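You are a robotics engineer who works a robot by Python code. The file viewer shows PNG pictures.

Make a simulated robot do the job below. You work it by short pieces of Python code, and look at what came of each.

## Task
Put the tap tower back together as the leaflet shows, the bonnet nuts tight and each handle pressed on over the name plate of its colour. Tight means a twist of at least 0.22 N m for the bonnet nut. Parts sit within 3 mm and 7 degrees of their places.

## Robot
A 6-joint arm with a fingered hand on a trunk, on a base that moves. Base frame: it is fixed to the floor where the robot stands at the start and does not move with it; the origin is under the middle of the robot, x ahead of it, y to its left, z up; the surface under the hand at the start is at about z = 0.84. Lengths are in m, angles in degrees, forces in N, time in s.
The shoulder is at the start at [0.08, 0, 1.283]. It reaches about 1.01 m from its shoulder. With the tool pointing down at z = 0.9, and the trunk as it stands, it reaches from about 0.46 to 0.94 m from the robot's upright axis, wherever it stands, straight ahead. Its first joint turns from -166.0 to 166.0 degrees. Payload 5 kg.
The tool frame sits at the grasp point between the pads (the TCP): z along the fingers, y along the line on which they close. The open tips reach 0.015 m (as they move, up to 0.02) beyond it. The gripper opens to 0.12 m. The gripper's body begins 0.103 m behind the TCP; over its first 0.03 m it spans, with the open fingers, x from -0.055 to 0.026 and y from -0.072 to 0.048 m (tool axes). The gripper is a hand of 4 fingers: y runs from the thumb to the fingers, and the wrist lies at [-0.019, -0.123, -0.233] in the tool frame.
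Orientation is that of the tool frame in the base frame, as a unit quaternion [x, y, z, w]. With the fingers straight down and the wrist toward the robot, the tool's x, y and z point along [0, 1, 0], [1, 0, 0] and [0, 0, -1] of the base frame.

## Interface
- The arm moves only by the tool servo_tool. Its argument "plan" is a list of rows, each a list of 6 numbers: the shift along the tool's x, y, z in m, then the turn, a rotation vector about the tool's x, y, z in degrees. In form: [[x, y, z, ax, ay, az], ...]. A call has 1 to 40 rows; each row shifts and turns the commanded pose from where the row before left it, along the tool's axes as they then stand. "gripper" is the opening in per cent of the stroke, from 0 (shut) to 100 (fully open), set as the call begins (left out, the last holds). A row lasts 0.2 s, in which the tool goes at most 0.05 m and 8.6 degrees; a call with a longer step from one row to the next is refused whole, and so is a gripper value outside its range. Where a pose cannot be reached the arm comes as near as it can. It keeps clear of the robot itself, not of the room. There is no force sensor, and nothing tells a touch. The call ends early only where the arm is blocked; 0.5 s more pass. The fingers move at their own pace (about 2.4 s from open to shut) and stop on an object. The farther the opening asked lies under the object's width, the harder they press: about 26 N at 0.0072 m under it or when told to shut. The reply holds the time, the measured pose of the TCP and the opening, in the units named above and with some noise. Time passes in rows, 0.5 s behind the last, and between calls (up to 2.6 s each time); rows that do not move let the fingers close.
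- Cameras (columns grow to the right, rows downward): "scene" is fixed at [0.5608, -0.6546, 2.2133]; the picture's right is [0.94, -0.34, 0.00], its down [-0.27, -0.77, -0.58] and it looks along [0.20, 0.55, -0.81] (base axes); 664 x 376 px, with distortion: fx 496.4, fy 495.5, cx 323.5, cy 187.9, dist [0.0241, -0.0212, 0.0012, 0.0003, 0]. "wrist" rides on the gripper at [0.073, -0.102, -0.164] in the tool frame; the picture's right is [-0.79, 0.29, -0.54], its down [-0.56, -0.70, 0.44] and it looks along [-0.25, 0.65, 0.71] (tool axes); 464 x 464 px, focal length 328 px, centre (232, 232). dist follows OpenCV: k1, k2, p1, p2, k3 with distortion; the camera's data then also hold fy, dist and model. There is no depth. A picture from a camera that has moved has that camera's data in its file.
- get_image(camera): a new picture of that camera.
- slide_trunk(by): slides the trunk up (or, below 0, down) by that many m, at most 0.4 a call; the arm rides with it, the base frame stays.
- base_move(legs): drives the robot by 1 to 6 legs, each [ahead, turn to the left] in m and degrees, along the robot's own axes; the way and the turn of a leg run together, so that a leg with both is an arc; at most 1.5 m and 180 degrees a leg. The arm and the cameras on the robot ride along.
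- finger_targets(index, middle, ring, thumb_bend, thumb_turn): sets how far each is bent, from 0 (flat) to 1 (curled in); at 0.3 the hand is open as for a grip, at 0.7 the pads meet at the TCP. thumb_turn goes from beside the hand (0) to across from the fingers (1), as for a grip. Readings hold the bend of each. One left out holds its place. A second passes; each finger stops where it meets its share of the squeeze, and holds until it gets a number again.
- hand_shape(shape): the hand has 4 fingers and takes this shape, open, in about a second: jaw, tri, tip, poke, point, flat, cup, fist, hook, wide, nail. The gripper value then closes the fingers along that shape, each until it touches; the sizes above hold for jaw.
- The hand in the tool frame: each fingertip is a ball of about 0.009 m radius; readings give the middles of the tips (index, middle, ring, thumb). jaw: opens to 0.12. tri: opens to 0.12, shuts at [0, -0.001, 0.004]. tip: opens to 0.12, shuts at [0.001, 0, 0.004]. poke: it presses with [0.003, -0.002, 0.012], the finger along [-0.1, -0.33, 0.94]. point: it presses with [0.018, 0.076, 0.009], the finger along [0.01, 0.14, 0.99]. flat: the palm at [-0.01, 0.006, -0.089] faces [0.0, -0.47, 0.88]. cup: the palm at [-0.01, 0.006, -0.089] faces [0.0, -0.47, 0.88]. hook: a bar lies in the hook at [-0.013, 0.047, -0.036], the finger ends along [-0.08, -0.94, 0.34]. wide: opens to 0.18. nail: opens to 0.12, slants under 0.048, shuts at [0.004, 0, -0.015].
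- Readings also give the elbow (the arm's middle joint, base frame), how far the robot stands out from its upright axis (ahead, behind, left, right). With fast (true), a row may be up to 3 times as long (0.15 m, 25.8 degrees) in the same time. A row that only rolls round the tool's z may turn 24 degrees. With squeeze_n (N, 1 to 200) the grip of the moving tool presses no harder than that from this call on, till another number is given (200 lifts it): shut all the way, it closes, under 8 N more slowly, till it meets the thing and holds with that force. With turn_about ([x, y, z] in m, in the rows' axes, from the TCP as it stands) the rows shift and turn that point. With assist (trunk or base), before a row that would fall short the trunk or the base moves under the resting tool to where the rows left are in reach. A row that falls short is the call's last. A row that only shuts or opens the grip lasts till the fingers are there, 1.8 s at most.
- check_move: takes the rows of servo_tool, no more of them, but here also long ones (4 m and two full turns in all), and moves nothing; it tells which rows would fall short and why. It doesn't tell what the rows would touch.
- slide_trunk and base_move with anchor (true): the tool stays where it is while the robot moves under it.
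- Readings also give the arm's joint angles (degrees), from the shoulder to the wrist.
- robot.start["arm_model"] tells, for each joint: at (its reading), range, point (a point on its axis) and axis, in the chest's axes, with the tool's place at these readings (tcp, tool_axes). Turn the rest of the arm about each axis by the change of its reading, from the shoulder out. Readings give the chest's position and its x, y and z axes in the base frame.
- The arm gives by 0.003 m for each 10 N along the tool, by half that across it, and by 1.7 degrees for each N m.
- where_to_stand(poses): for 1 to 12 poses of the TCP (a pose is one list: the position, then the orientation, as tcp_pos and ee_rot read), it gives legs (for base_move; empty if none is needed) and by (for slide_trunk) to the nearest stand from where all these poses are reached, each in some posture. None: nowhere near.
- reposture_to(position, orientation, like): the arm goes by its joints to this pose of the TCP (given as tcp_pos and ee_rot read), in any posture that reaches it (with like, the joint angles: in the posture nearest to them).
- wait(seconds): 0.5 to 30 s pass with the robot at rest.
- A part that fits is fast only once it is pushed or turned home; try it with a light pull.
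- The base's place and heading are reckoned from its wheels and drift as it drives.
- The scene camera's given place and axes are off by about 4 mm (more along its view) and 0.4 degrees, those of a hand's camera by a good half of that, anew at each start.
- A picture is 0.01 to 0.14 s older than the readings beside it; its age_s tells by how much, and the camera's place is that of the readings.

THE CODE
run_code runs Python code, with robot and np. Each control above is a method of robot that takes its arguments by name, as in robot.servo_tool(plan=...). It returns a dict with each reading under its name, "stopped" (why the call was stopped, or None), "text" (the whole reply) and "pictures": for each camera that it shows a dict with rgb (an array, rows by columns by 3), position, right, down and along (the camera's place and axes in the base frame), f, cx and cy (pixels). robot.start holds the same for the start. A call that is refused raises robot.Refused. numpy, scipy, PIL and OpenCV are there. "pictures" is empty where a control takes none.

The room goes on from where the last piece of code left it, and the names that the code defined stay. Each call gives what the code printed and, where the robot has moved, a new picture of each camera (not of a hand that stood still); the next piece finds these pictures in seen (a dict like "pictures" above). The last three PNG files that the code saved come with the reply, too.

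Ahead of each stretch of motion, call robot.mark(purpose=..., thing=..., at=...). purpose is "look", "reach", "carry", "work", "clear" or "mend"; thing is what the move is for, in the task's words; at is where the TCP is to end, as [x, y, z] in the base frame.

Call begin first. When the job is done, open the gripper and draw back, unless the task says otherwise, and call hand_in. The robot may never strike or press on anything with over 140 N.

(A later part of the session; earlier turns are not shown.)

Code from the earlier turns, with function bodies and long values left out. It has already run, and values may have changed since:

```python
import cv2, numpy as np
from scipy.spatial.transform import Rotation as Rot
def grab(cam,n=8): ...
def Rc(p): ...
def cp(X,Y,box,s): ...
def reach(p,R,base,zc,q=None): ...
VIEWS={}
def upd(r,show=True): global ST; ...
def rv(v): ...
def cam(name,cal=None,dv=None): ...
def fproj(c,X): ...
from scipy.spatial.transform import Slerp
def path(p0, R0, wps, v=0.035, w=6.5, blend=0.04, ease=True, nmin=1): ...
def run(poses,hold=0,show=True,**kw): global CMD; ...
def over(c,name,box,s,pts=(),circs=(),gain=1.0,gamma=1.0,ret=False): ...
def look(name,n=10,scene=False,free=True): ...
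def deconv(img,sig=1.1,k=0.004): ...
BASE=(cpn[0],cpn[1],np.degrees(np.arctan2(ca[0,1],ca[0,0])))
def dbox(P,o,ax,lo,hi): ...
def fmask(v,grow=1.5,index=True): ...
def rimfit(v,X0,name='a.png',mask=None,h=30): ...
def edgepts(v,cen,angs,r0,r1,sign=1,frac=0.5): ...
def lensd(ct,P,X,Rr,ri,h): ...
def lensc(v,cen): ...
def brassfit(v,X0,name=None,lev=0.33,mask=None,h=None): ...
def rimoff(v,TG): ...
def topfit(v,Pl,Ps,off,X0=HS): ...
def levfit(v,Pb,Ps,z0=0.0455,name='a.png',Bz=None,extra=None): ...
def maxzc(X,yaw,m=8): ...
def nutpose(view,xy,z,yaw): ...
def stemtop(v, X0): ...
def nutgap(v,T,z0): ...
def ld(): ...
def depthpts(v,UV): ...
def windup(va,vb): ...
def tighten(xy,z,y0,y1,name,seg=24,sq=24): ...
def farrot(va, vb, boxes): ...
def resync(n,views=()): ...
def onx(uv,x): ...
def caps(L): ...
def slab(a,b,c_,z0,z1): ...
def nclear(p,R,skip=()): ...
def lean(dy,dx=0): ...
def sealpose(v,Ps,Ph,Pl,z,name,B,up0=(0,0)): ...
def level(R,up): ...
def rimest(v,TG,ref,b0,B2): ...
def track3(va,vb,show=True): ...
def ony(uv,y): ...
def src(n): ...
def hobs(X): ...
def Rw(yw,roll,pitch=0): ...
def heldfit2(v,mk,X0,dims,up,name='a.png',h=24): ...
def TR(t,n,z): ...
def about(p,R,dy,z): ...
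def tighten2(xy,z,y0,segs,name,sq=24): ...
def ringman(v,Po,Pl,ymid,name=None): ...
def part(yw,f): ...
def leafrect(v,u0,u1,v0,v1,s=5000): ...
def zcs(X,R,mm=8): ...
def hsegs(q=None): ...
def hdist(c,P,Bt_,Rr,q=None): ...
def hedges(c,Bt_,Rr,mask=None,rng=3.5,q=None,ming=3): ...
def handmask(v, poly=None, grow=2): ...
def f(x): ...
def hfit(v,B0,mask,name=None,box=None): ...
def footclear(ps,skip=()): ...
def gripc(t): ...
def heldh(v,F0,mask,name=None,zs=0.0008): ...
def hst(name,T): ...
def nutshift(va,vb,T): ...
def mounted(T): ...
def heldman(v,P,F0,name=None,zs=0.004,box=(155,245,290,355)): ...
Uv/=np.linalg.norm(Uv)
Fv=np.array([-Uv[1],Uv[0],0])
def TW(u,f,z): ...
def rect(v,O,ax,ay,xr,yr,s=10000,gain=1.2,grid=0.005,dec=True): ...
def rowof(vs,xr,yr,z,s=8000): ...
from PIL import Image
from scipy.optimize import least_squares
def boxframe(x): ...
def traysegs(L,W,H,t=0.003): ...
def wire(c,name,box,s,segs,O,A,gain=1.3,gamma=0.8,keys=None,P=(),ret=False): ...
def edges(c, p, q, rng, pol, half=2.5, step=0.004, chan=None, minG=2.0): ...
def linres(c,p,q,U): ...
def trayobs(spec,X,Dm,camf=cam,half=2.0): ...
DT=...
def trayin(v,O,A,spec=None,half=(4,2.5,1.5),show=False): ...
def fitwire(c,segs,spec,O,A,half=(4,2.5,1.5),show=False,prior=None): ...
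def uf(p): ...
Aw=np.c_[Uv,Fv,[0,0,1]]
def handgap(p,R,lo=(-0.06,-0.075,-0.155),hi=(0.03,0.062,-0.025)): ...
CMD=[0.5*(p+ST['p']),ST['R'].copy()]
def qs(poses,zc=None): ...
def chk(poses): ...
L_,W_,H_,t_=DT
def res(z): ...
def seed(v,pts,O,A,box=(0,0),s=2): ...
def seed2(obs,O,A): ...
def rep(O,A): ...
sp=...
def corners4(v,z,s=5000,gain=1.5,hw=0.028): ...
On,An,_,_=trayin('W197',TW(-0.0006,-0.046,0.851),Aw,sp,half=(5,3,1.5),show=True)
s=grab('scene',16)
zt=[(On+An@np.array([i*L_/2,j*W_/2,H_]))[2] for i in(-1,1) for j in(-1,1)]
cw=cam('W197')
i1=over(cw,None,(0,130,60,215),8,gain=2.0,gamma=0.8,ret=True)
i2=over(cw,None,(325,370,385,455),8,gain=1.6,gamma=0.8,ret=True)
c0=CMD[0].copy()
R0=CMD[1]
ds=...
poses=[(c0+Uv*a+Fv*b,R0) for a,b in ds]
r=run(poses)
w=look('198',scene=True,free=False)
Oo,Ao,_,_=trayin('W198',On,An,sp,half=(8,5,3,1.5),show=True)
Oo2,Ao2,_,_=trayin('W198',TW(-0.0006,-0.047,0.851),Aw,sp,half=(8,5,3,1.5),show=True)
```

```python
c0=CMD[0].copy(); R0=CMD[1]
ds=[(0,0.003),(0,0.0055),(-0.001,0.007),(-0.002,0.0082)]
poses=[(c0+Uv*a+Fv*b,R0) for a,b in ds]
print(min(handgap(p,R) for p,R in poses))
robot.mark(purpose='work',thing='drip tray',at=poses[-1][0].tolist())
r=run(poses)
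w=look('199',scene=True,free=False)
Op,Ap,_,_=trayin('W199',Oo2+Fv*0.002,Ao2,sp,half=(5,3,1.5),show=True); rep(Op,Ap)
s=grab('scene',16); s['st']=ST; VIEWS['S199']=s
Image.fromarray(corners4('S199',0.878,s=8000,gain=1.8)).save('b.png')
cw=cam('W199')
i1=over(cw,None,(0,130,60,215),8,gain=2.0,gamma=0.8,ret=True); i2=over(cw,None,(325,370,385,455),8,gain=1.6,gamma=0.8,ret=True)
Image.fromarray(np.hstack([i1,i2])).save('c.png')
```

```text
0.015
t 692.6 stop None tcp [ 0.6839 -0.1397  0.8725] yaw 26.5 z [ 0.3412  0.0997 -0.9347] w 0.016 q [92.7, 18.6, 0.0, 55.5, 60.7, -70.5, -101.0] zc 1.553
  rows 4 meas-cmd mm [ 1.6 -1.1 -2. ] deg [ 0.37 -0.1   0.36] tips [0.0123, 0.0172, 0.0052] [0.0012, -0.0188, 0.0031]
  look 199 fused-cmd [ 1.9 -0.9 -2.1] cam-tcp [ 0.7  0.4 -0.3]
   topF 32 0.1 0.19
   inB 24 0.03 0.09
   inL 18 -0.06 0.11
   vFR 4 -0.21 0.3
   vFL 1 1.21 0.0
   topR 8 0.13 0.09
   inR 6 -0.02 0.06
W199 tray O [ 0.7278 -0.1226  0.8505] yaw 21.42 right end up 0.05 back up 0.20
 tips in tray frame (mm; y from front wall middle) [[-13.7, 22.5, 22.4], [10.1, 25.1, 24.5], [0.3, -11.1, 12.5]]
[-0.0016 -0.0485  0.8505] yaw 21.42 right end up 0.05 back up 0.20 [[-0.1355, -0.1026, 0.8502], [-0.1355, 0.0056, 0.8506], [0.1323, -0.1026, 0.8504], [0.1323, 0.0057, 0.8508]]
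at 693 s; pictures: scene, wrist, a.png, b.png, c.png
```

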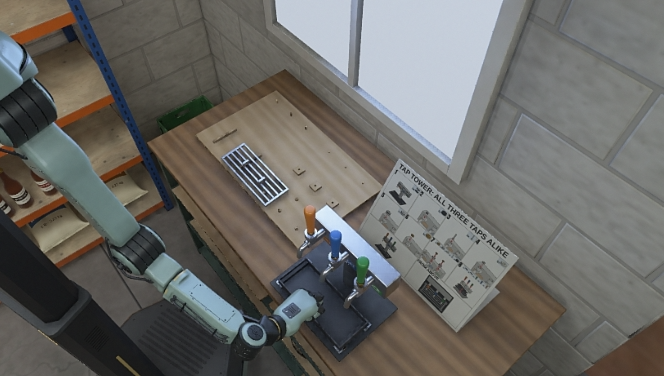

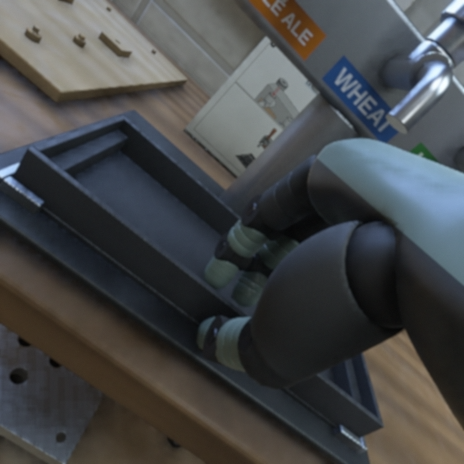

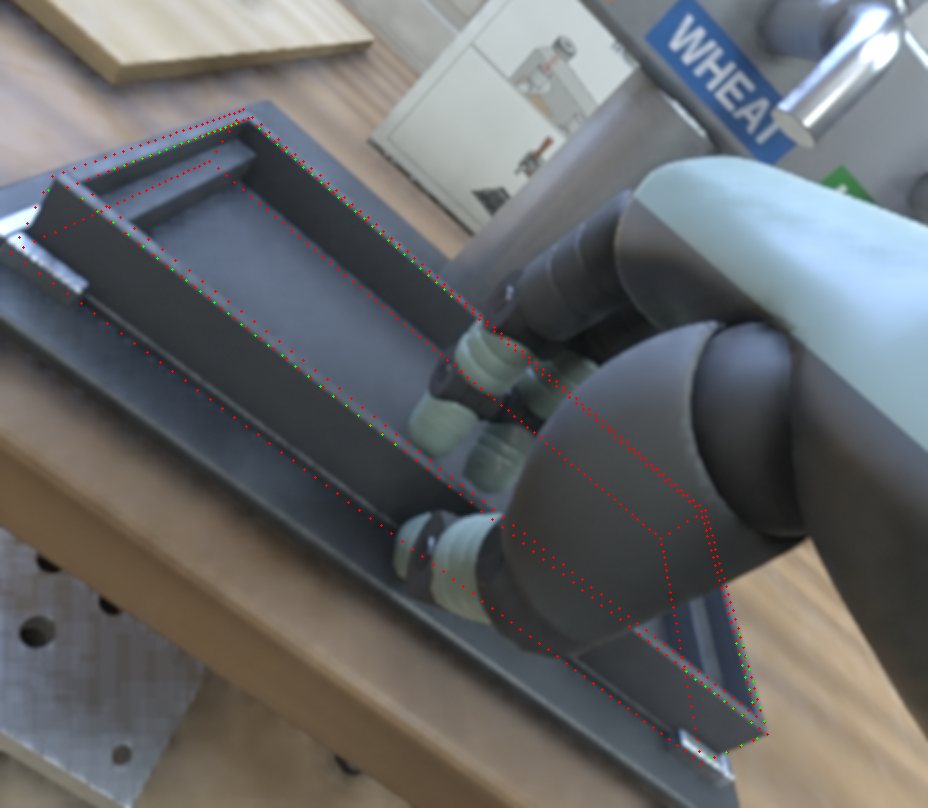

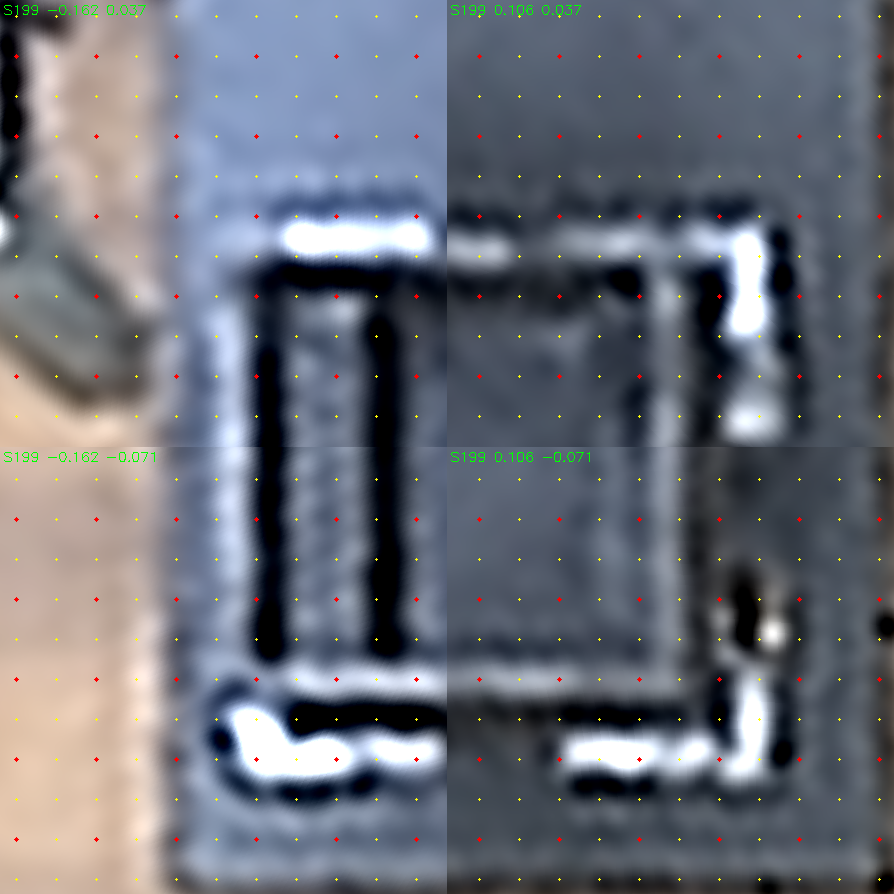

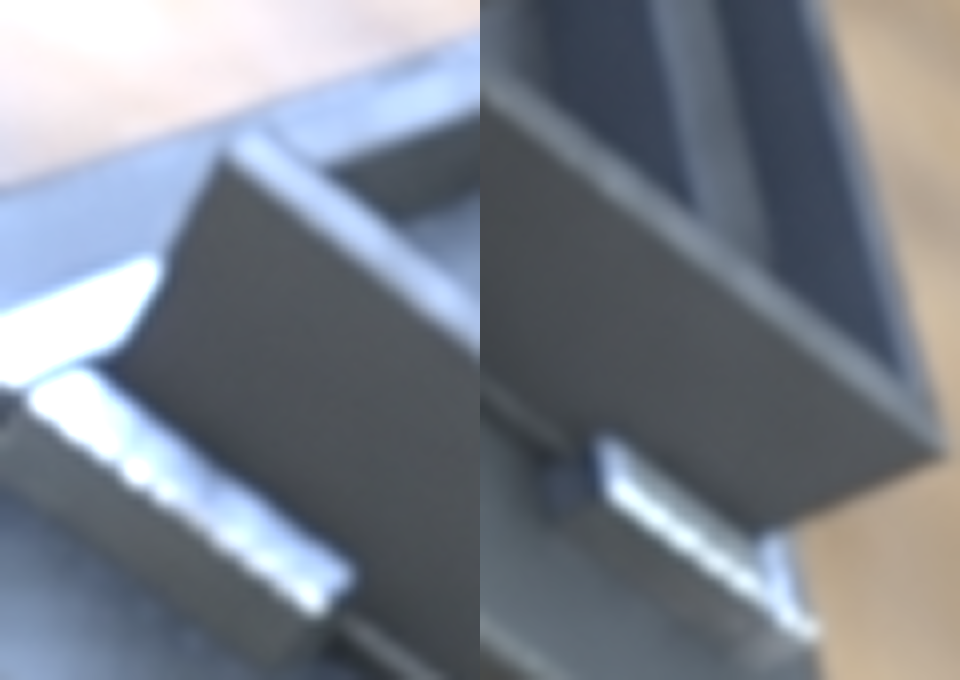

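```python
c0=CMD[0].copy()
r=run([(c0+Fv*0.0011,R0),(c0+Fv*0.0022,R0)])
w=look('200',scene=True,free=False)
Oq,Aq,_,_=trayin('W200',Op+Fv*0.002,Ap,sp,half=(5,3,1.5),show=True); rep(Oq,Aq)
s=grab('scene',16); s['st']=ST; VIEWS['S200']=s
Image.fromarray(corners4('S200',0.878,s=8000,gain=1.8)).save('b.png')
cw=cam('W200')
i1=over(cw,None,(0,130,60,215),8,gain=2.0,gamma=0.8,ret=True); i2=over(cw,None,(325,370,385,455),8,gain=1.6,gamma=0.8,ret=True)
Image.fromarray(np.hstack([i1,i2])).save('c.png')
```

```text
t 693.3 stop None tcp [ 0.6841 -0.1388  0.8724] yaw 26.5 z [ 0.3412  0.0997 -0.9347] w 0.0172 q [92.5, 18.6, 0.0, 55.4, 60.7, -70.4, -100.9] zc 1.5525
  rows 2 meas-cmd mm [-0.3 -1.  -2.1] deg [ 0.37 -0.1   0.36] tips [0.0123, 0.0172, 0.0052] [0.0012, -0.0188, 0.0031]
  look 200 fused-cmd [ 0.9 -0.6 -2.2] cam-tcp [ 2.4  0.7 -0.2]
   topF 32 0.06 0.17
   inB 24 0.01 0.09
   inL 18 0.0 0.05
   vFR 4 -0.11 0.1
   topR 7 0.02 0.16
   inR 7 0.06 0.08
W200 tray O [ 0.7281 -0.1222  0.8504] yaw 21.27 right end up 0.18 back up 0.28
 tips in tray frame (mm; y from front wall middle) [[-13.8, 23.5, 22.5], [10.0, 26.2, 24.6], [0.2, -10.1, 12.6]]
[-0.0019 -0.0481  0.8504] yaw 21.27 right end up 0.18 back up 0.28 [[-0.1359, -0.1019, 0.8497], [-0.1356, 0.0063, 0.8502], [0.1319, -0.1026, 0.8505], [0.1322, 0.0057, 0.8511]]
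at 693 s; pictures: scene, wrist, a.png, b.png, c.png
```

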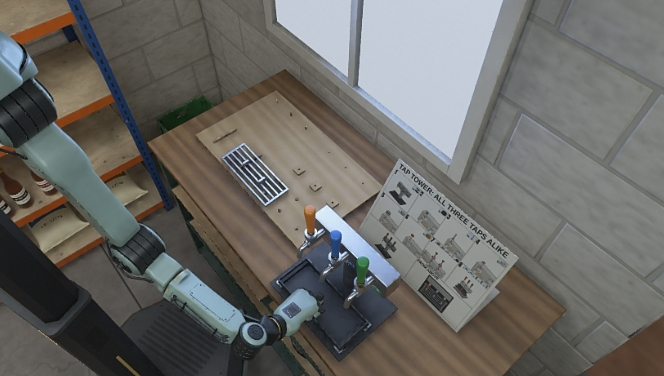

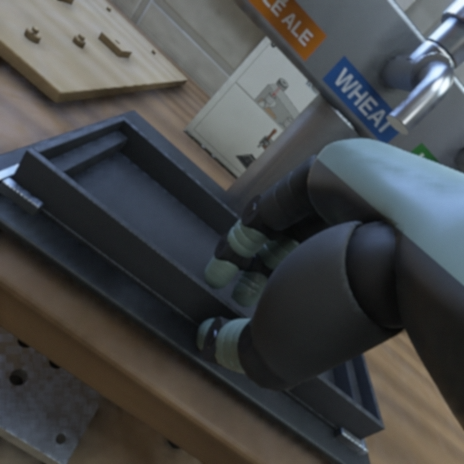

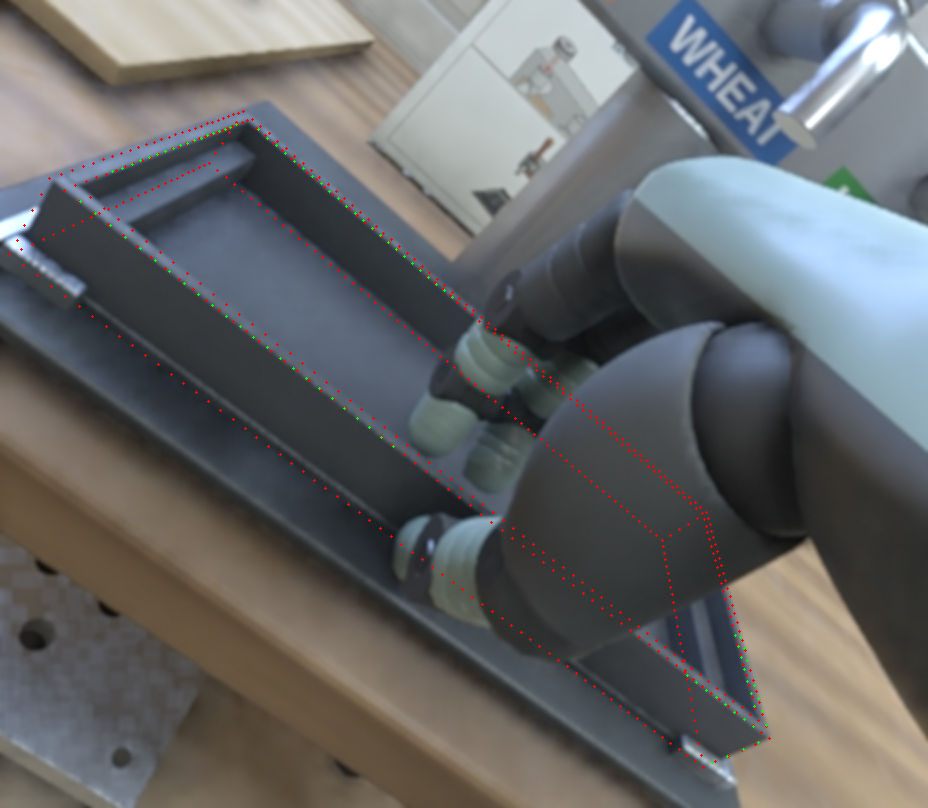

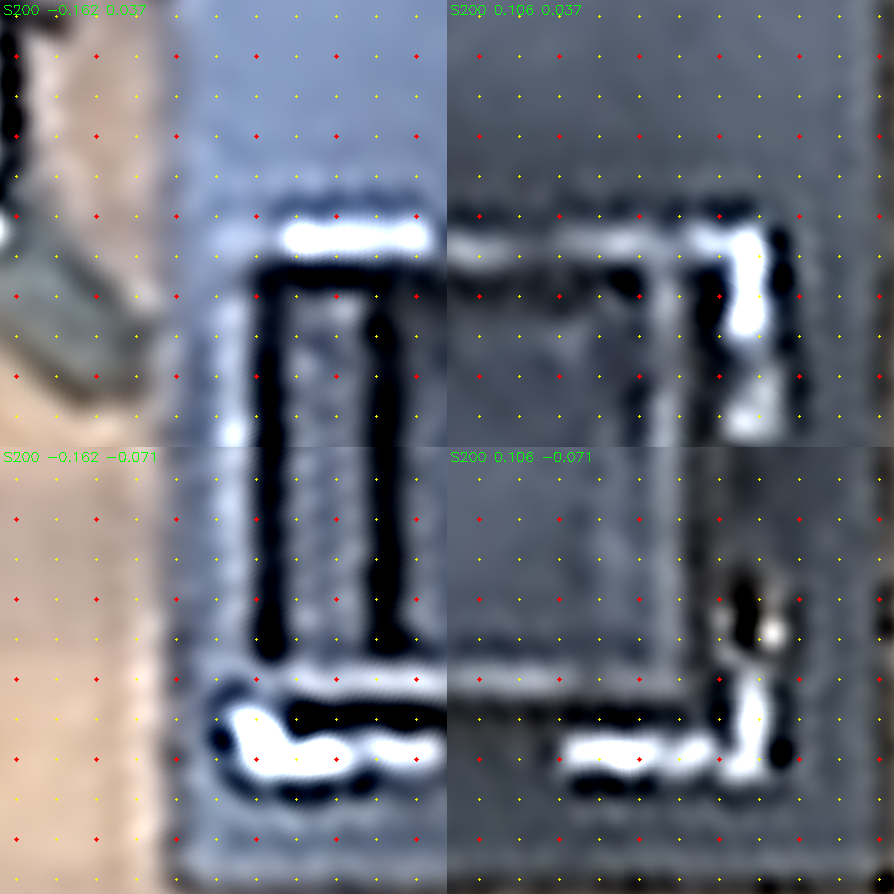

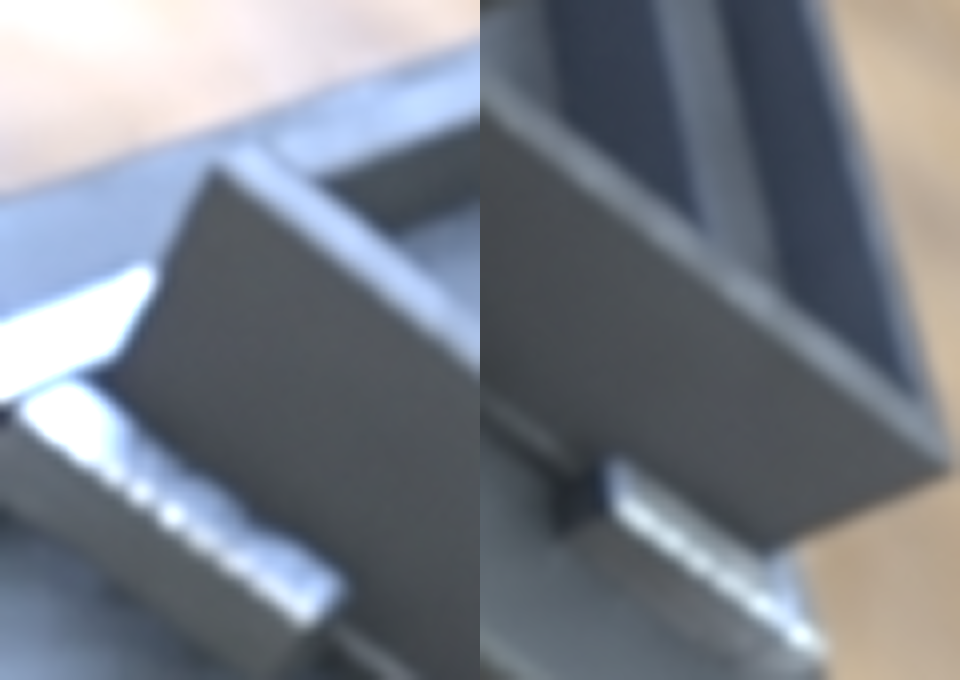

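```python
c0=CMD[0].copy()
r=run([(c0+Fv*0.0012,R0),(c0+Fv*0.0023,R0)])
w=look('201',scene=True,free=False)
Or,Ar,_,_=trayin('W201',Oq+Fv*0.002,Aq,sp,half=(5,3,1.5),show=True); rep(Or,Ar)
s=grab('scene',16); s['st']=ST; VIEWS['S201']=s
Image.fromarray(corners4('S201',0.878,s=8000,gain=1.8)).save('b.png')
cw=cam('W201')
i1=over(cw,None,(0,130,60,215),8,gain=2.0,gamma=0.8,ret=True); i2=over(cw,None,(325,370,385,455),8,gain=1.6,gamma=0.8,ret=True)
Image.fromarray(np.hstack([i1,i2])).save('c.png')
```

```text
t 693.8 stop None tcp [ 0.6874 -0.1383  0.8729] yaw 26.3 z [ 0.3401  0.0974 -0.9353] w 0.0176 q [92.3, 18.8, 0.0, 55.2, 60.7, -70.2, -100.8] zc 1.5525
  rows 2 meas-cmd mm [ 0.9 -1.3 -1.6] deg [ 0.3  -0.01  0.15] tips [0.0123, 0.0172, 0.0052] [0.0002, -0.0196, 0.0041]
  look 201 fused-cmd [ 0.9 -1.4 -1.8] cam-tcp [-0.  -0.3 -0.5]
   topF 32 0.05 0.18
   inB 24 -0.02 0.12
   inL 18 0.06 0.06
   vFR 4 -0.26 0.39
   vFL 1 -0.64 0.0
   topR 7 0.05 0.14
   inR 7 0.03 0.1
W201 tray O [ 0.7295 -0.1222  0.8507] yaw 21.30 right end up 0.15 back up 0.19
 tips in tray frame (mm; y from front wall middle) [[-13.6, 24.1, 22.6], [10.2, 26.7, 24.6], [1.4, -9.9, 11.5]]
[-0.0013 -0.0468  0.8507] yaw 21.30 right end up 0.15 back up 0.19 [[-0.1353, -0.1006, 0.8501], [-0.1351, 0.0076, 0.8505], [0.1325, -0.1011, 0.8508], [0.1327, 0.0071, 0.8512]]
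at 694 s; pictures: scene, wrist, a.png, b.png, c.png
```

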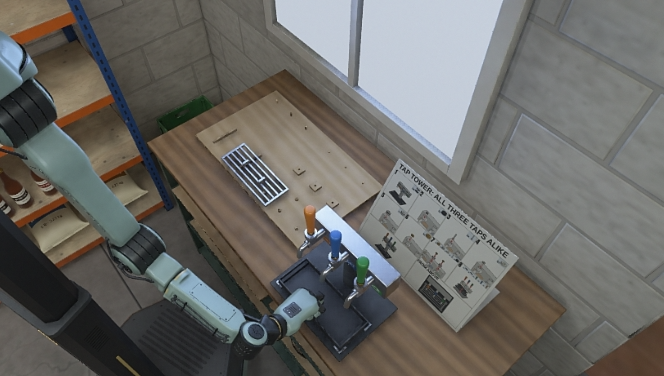

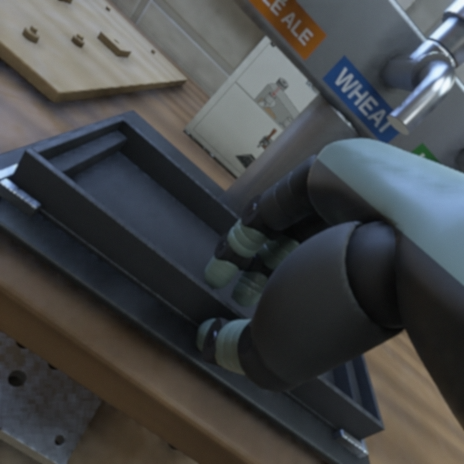

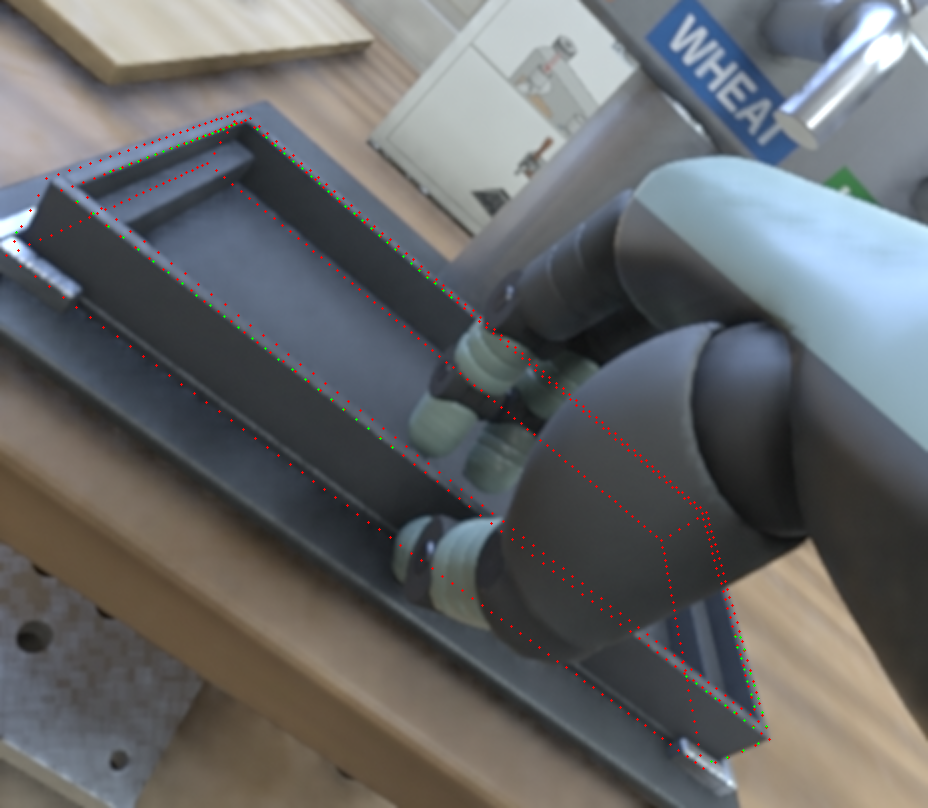

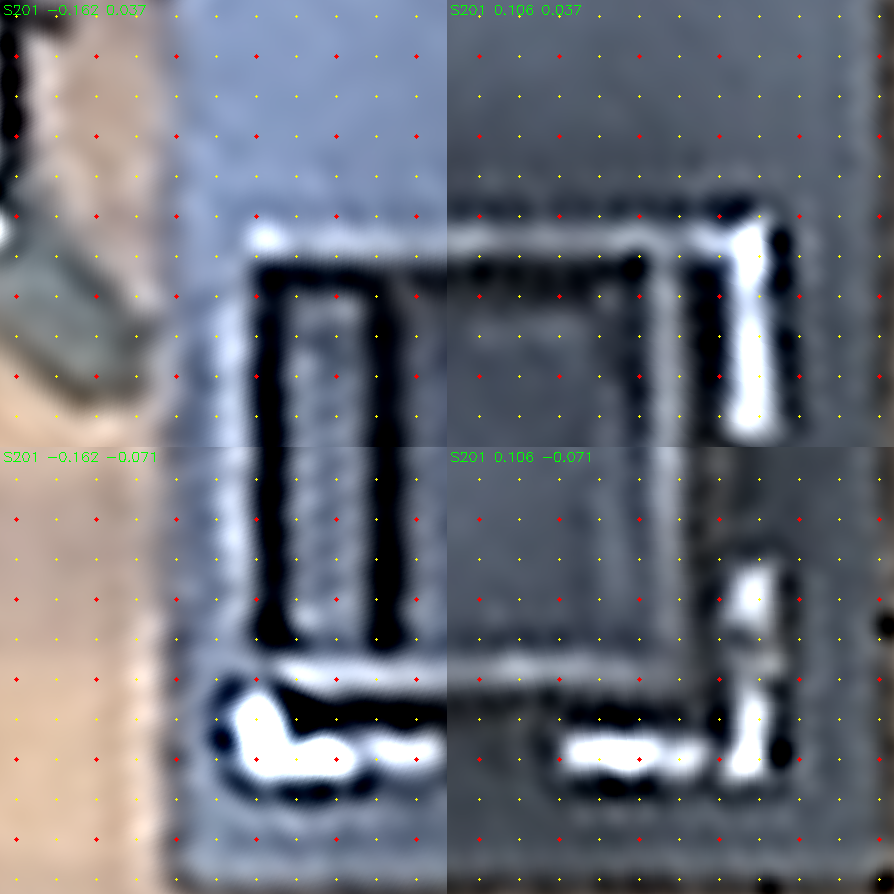

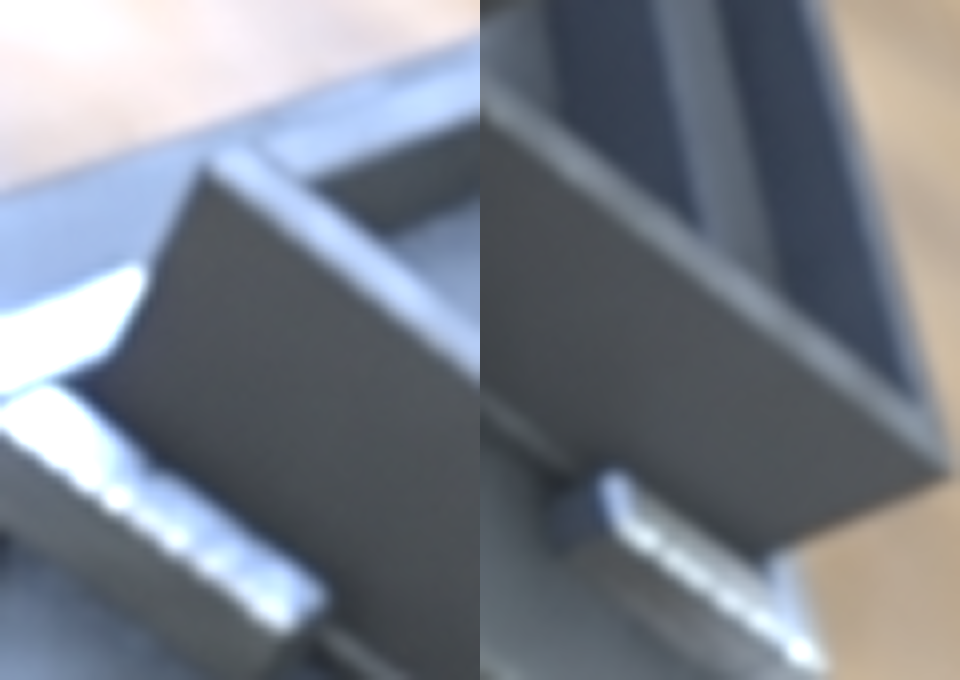

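```python
TRAYO,TRAYA=Or.copy(),Ar.copy()
c=cam('W190')
im=deconv(c['rgb'].astype(np.float32)); c2=dict(c); c2['rgb']=im
over(c2,'a.png',(0,150,260,455),3.5.__int__(),gain=1.2,gamma=0.9)
over(c2,'b.png',(50,225,210,355),6,gain=1.4,gamma=0.9)
over(cam('S201'),'c.png',(212,135,298,215),11,gain=1.1)
for v in VIEWS:
    if v[0]=='W' and v[1:].isdigit():
        try:
            cc=cam(v); P=np.array([[0.576,0.494,0.877],[0.668,0.529,0.877],[0.7575,0.284,0.877],[0.6655,0.249,0.877]]); uv=fproj(cc,P); d=(P-cc['position'])@cc['along']
            n=((uv>0)&(uv<464)).all(1)&(d>0)
            if n.sum()>=3: print(v,n.sum(),uv.round(0).tolist())
        except Exception as e: pass
```

```text
W2 3 [[14.0, 360.0], [86.0, 304.0], [214.0, 448.0], [166.0, 530.0]]
W190 3 [[-104.0, 224.0], [18.0, 169.0], [259.0, 339.0], [253.0, 443.0]]
at 694 s; pictures: a.png, b.png, c.png
```

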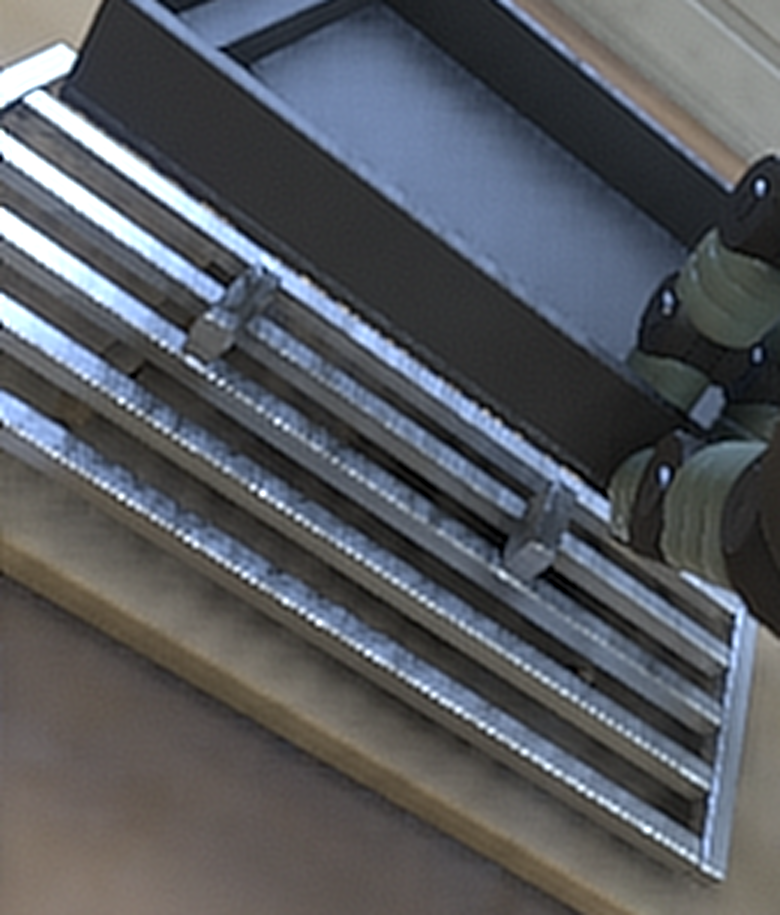

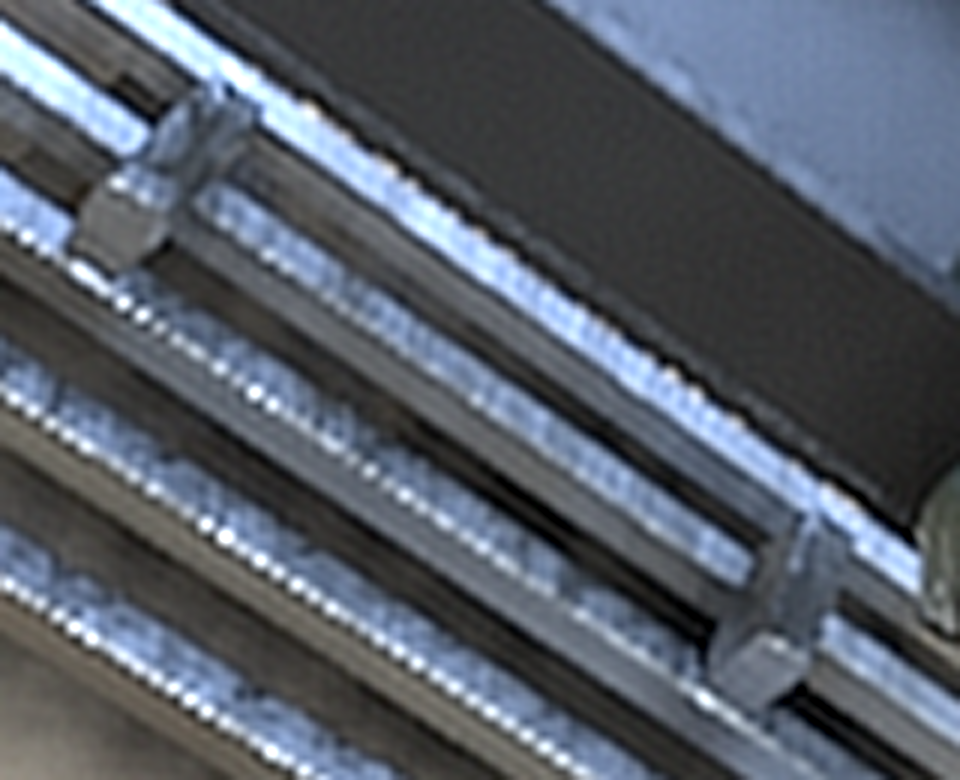

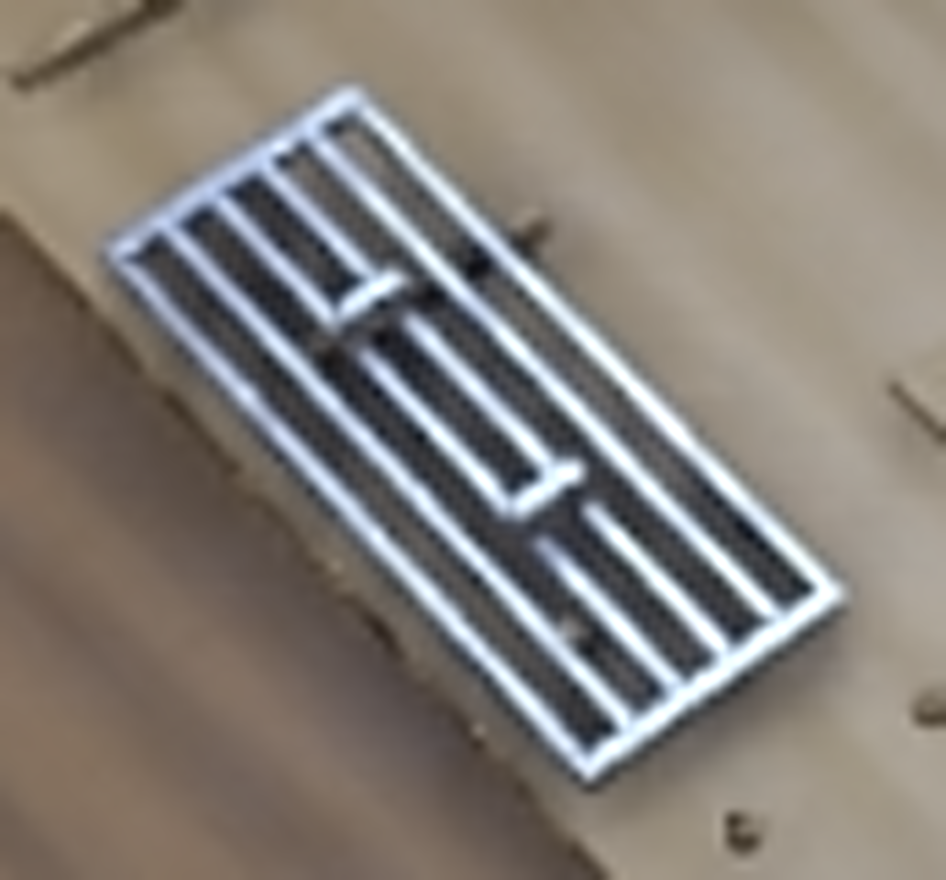

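```python
def gridsegs(D):
    L,W,bw,bh,d,tt,tl,th=D; a,b=L/2,W/2; S={}
    S['topF']=([-a,-b,0],[a,-b,0]); S['topB']=([-a,b,0],[a,b,0]); S['topL']=([-a,-b,0],[-a,b,0]); S['topR']=([a,-b,0],[a,b,0])
    S['botF']=([-a,-b,-bh],[a,-b,-bh]); S['botB']=([-a,b,-bh],[a,b,-bh]); S['botL']=([-a,-b,-bh],[-a,b,-bh]); S['botR']=([a,-b,-bh],[a,b,-bh])
    pt=(W-bw)/5
    for i in range(6):
        y=-b+i*pt
        if i>0: S['f%d'%i]=([-a+bw,y,0],[a-bw,y,0])
        if i<5: S['b%d'%i]=([-a+bw,y+bw,0],[a-bw,y+bw,0])
    for n,x in(('l',-d),('r',d)):
        for m,xx in(('0',x-tt/2),('1',x+tt/2)):
            S['t'+n+m]=([xx,-tl/2,th],[xx,tl/2,th]); S['v'+n+m]=([xx,-tl/2,0],[xx,-tl/2,th])
        S['t'+n+'f']=([x-tt/2,-tl/2,th],[x+tt/2,-tl/2,th]); S['t'+n+'b']=([x-tt/2,tl/2,th],[x+tt/2,tl/2,th]); S['t'+n+'d']=([x-tt/2,-tl/2,0],[x+tt/2,-tl/2,0])
    return {k:(np.array(p,float),np.array(q,float)) for k,(p,q) in S.items()}
cw,cs=cam('W190'),cam('S201')
B1,B2,B3=(0,150),(50,225),(212,135)
def gobs(D):
    L,W,bw,bh,d,tt,tl,th=D; a,b=L/2,W/2
    return [(cw,(a,-b,0),cp(725,878,B1,3),1),(cw,(-a,b,0),cp(67,43,B1,3),1),
      (cw,(-d-tt/2,-tl/2,th),cp(105,178,B2,6),1),(cw,(-d+tt/2,-tl/2,th),cp(168,210,B2,6),1),(cw,(-d-tt/2,-tl/2,0),cp(70,245,B2,6),1),(cw,(-d+tt/2,-tl/2,0),cp(125,280,B2,6),1),(cw,(-d+tt/2,tl/2,th),cp(257,105,B2,6),.5),
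      (cw,(d-tt/2,-tl/2,th),cp(755,628,B2,6),1),(cw,(d+tt/2,-tl/2,th),cp(808,660,B2,6),1),(cw,(d-tt/2,-tl/2,0),cp(710,680,B2,6),1),(cw,(d+tt/2,-tl/2,0),cp(758,715,B2,6),1),(cw,(d-tt/2,tl/2,th),cp(810,510,B2,6),.5),(cw,(d+tt/2,tl/2,th),cp(853,545,B2,6),.5),
      (cs,(-a,-b,0),cp(103,255,B3,11),2),(cs,(-a,b,0),cp(355,85,B3,11),2),(cs,(a,b,0),cp(848,595,B3,11),2),(cs,(a,-b,0),cp(588,782,B3,11),2),
      (cs,(-d,-tl/2,th),cp(338,312,B3,11),1),(cs,(-d,tl/2,th),cp(403,272,B3,11),1),(cs,(d,-tl/2,th),cp(512,510,B3,11),1),(cs,(d,tl/2,th),cp(582,467,B3,11),1),
      (cam('W186'),(-a,b,0),np.array([235.3,414.3]),1),(cam('W189'),(-a,b,0),np.array([116.7,419.5]),1)]
def res(z):
    O,A=boxframe(z[:6]); D=[z[6],z[7],0.006,0.006,*z[8:12]]
    return np.concatenate([(fproj(c,O+A@np.array(P))[0]-uv)*w for c,P,uv,w in gobs(D)])
z=least_squares(res,[0.667,0.389,0.875,0,0,20,0.258,0.098,0.045,0.006,0.028,0.013],x_scale=[1e-3]*3+[1]*3+[1e-3]*6,loss='soft_l1').x
print(z.round(4)); print(res(z).reshape(-1,2).round(1).tolist())
GO,GA=boxframe(z[:6]); DG=[z[6],z[7],0.006,0.006,*z[8:12]]
wire(c2,'a.png',(0,150,260,455),3,gridsegs(DG),GO,GA,gain=1.2,gamma=0.9)
wire(c2,'b.png',(50,225,210,355),6,gridsegs(DG),GO,GA,gain=1.4,gamma=0.9)
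print(np.degrees(np.arcsin(GA[2,:2])))
```

```text
[ 0.6678  0.3908  0.8745  3.9565  1.8556 20.4133  0.2586  0.0982  0.0477  0.0076  0.0203  0.0141]
[[0.3, -0.2], [-1.2, -0.0], [1.1, -0.1], [0.1, 1.1], [-0.8, -0.3], [-0.8, 0.2], [0.2, 1.3], [1.6, 0.5], [0.6, 0.6], [-0.9, -0.1], [-1.2, -0.7], [0.1, 0.5], [0.1, 0.2], [-0.0, -0.9], [-0.1, 0.0], [-0.3, -0.7], [-0.1, -0.9], [0.5, 0.3], [-0.6, 0.7], [1.1, -0.3], [-0.4, 0.2], [-0.1, -1.6], [1.0, 0.8]]
[-1.8541  3.9558]
at 694 s; pictures: a.png, b.png
```

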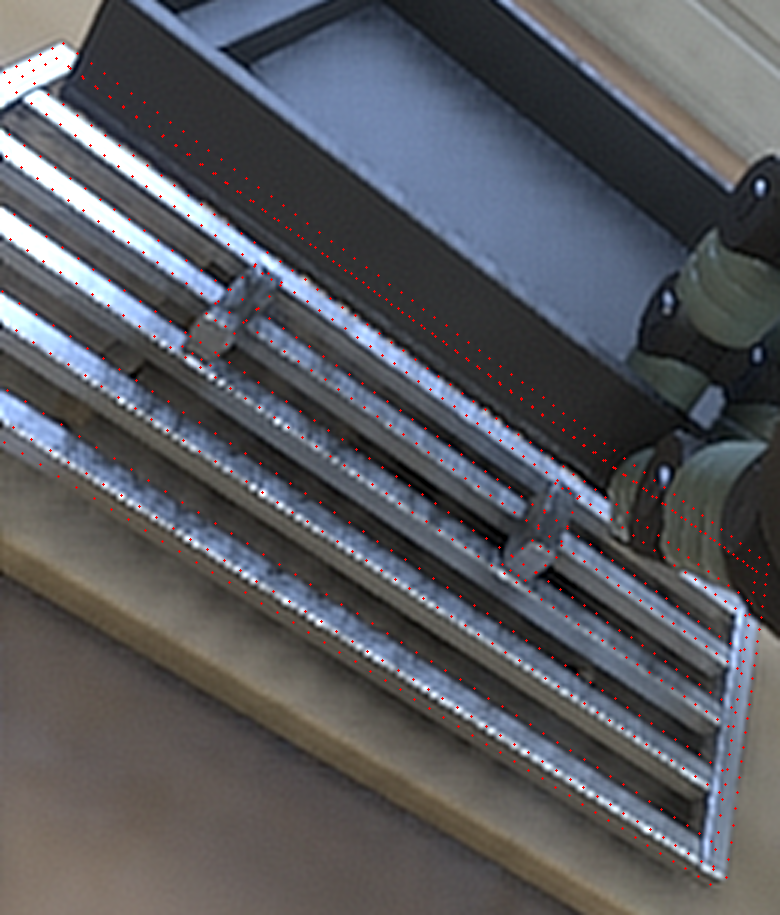

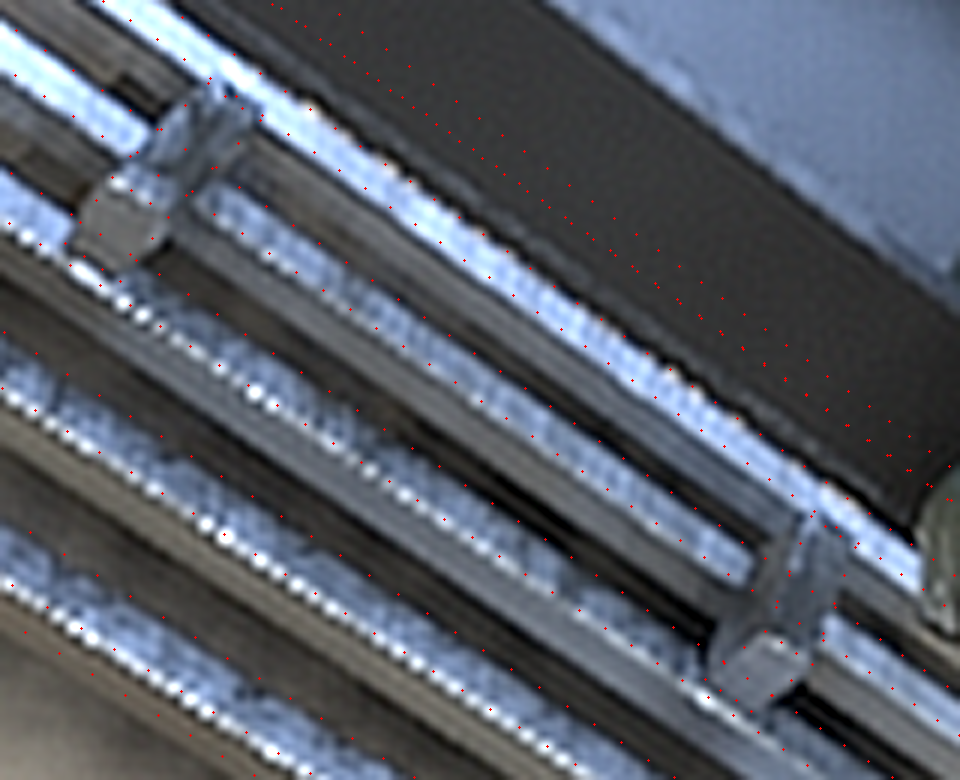

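```python
TWP=[]
for u in(-0.095,0,0.095):
    for f,z_,r_ in[(-0.045,0.992,0.008),(-0.045,1.005,0.008),(-0.043,1.02,0.008),(-0.035,1.033,0.009),(-0.02,1.036,0.011),(0,1.036,0.014),(0.025,1.036,0.012),(0,1.06,0.014),(0,1.075,0.019),(0,1.1,0.01),(0,1.125,0.011),(0,1.15,0.013),(0,1.18,0.015)]:
        TWP.append(np.r_[TW(u,f,z_),r_])
for u in np.linspace(-0.15,0.15,13):
    for z_ in(1.0,1.06): TWP.append(np.r_[TW(u,0.05,z_),0.002])
TWP=np.array(TWP)
def hgap(p,R,wide=False):
    P=(TWP[:,:3]-p)@R; I=np.eye(3); o=np.zeros(3)
    d={'fing':dbox(P,o,I,(-0.045,-0.08 if wide else -0.05,-0.103),(0.022,0.077 if wide else 0.062,0.014)),'body':dbox(P,o,I,(-0.06,-0.075,-0.155),(0.029,0.05,-0.075)),
       'cam':np.linalg.norm(P-[0.073,-0.102,-0.164],axis=1)-0.02,'wrist':np.linalg.norm(P-[-0.019,-0.123,-0.233],axis=1)-0.055,'neck':np.linalg.norm(P-[-0.015,-0.07,-0.18],axis=1)-0.05}
    d={k:(v-TWP[:,3]).min() for k,v in d.items()}; k=min(d,key=d.get); return k,round(float(d[k]),3)
RHO=40
def gridR(A,rho=RHO,pit=-1.4):
    y=A[:,0]; z=-A[:,2]*np.cos(np.radians(rho))+A[:,1]*np.sin(np.radians(rho)); R=np.c_[np.cross(y,z),y,z]
    return R@rv([np.radians(pit),0,0])
Rg=gridR(GA); tipsT=np.array([[0.0007,0.0605,0.0055],[0.0009,-0.061,0.0025]])
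print('tip heights in grid frame',(tipsT@Rg.T@GA).round(4), (tipsT@gridR(GA,pit=1.4).T@GA).round(4))
Gp=GO+GA[:,2]*0.0085
c0=CMD[0].copy(); R0=CMD[1]
sl=Slerp([0,1],Rot.from_matrix([R0,Rg])); Ri=lambda t: sl([t]).as_matrix()[0]
lookp=Gp-Rg[:,2]*0.03+[0,0,0.045]
wps=[(c0-Fv*0.006+[0,0,0.002],R0),(c0-Fv*0.020+[0,0,0.040],R0),(TW(-0.12,-0.118,0.925),Ri(0.3)),(TW(-0.24,-0.02,0.94),Ri(0.7)),(TW(-0.38,0.07,0.955),Ri(0.95)),(lookp,Rg)]
poses=path(*CMD,wps[:2],0.012,6.5,0.005,ease=False); poses+=path(*poses[-1],wps[2:],0.035,6.5,0.05)
Q=qs(poses)
for (p,R),q in zip(poses,Q): print(uf(p),hgap(p,R),q.round(0))
chk(poses)
Rp=gridR(Aw)
for dz,df in[(0,0),(0.015,0),(0.025,-0.01),(0.03,-0.03)]:
    p=TW(0,-0.046+df,0.851+0.025+0.0085+dz)-Rp@np.array([0,0,0.004]); print(dz,df,hgap(p,Rp,True),reach(p,Rp,BASE,1.553,Q[-1][:7]))
```

```text
tip heights in grid frame [[ 0.0606  0.0031 -0.0026]
 [-0.0609  0.0033 -0.0025]] [[ 0.0603  0.005  -0.0049]
 [-0.061   0.0013 -0.0002]]
[-0.0032 -0.1001  0.8815] ('fing', 0.019) [ 93.  17.   0.  59.  60. -72. -99.  43.]
[-0.0032 -0.1041  0.8925] ('fing', 0.019) [ 93.  16.   0.  63.  59. -73. -97.  42.]
[-0.0032 -0.1081  0.9035] ('fing', 0.019) [ 94.  16.   0.  66.  58. -75. -95.  40.]
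[-0.0032 -0.1122  0.9145] ('fing', 0.019) [ 94.  15.   0.  68.  58. -76. -94.  39.]
[-0.0117 -0.1126  0.9152] ('fing', 0.02) [ 94.  13.   0.  71.  58. -76. -91.  39.]
[-0.0287 -0.1135  0.9168] ('fing', 0.022) [ 94.  10.   0.  75.  59. -74. -87.  41.]
[-0.0541 -0.1147  0.9191] ('fing', 0.029) [ 94.   5.   0.  81.  60. -72. -80.  43.]
[-0.0795 -0.116   0.9213] ('fing', 0.022) [ 93.  -0.   0.  86.  60. -68. -74.  47.]
[-0.1042 -0.1151  0.9237] ('fing', 0.02) [ 92.  -5.   0.  91.  60. -64. -68.  51.]
[-0.1269 -0.1083  0.926 ] ('fing', 0.021) [ 90.  -9.   0.  95.  60. -59. -61.  52.]
[-0.1476 -0.0955  0.9284] ('fing', 0.02) [ 85. -13.   0.  98.  58. -52. -53.  49.]
[-0.1672 -0.0795  0.9309] ('fing', 0.021) [ 80. -16.   0. 100.  55. -44. -42.  47.]
[-0.1868 -0.0635  0.9333] ('fing', 0.027) [ 73. -18.   0. 102.  48. -36. -29.  45.]
[-0.2064 -0.0475  0.9358] ('fing', 0.036) [ 65. -20.   0. 104.  36. -28.  -8.  43.]
[-0.2268 -0.0312  0.9383] ('fing', 0.05) [ 56. -21.   0. 105.  13. -24.  22.  42.]
[-0.2505 -0.014   0.941 ] ('fing', 0.065) [ 46. -21.   0. 105. -15. -25.  58.  42.]
[-0.2776  0.0041  0.944 ] ('fing', 0.079) [ 35. -20.   0. 105. -33. -32.  84.  42.]
[-0.3068  0.0229  0.9472] ('fing', 0.101) [ 26. -18.   0. 105. -43. -41. 101.  42.]
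[-0.336   0.0417  0.9503] ('fing', 0.125) [ 17. -15.   0. 103. -48. -51. 112.  44.]
[-0.3661  0.0573  0.9527] ('fing', 0.153) [ 10. -12.   0. 101. -50. -59. 121.  46.]
[-0.3981  0.0656  0.9535] ('fing', 0.185) [  4.  -9.   0.  99. -51. -66. 128.  44.]
[-0.432   0.0664  0.9527] ('fing', 0.218) [ -2.  -7.   0.  98. -53. -72. 133.  39.]
[-0.4668  0.064   0.9511] ('fing', 0.253) [ -8.  -6.   0.  96. -53. -77. 138.  34.]
[-0.49    0.0624  0.9501] ('fing', 0.276) [-11.  -4.   0.  94. -54. -80. 141.  31.]
[-0.5016  0.0616  0.9496] ('fing', 0.287) [-13.  -3.   0.  93. -54. -82. 142.  30.]
would fall short: row 16, 17, 18, 19, 20, 21, 22, 23, 24, 25 (row 16: the arm would meet the robot's body; short by 0.011 m and 2.0 degrees; another posture of the arm reaches the last pose; with assist the robot looks for a place from which the rows are in reach)
fingertips at the last pose, as now bent (base frame): [[0.665, 0.369, 0.954], [0.65, 0.363, 0.938], [0.58, 0.365, 0.974], [0.644, 0.402, 0.947]]
0 0 ('body', 0.033) (np.float64(67.30127213363717), array([ 74.8688,   1.3013,   0.    ,  78.9292,  10.9586, -27.7252,  39.9407]))
0.015 0 ('body', 0.024) (np.float64(64.80902459907094), array([ 74.8688,   0.7207,   0.    ,  82.191 ,  10.0767, -30.3616,  40.949 ]))
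0.025 -0.01 ('fing', 0.031) (np.float64(61.87418183636075), array([ 76.168 ,  -0.3665,   0.    ,  85.1258,  11.4519, -32.418 ,  39.1749]))
0.03 -0.03 ('fing', 0.044) (np.float64(59.30658712938485), array([ 78.8775,  -1.9365,   0.    ,  87.6934,  14.8985, -34.0052,  34.7887]))
at 694 s; pictures: scene, wrist
```

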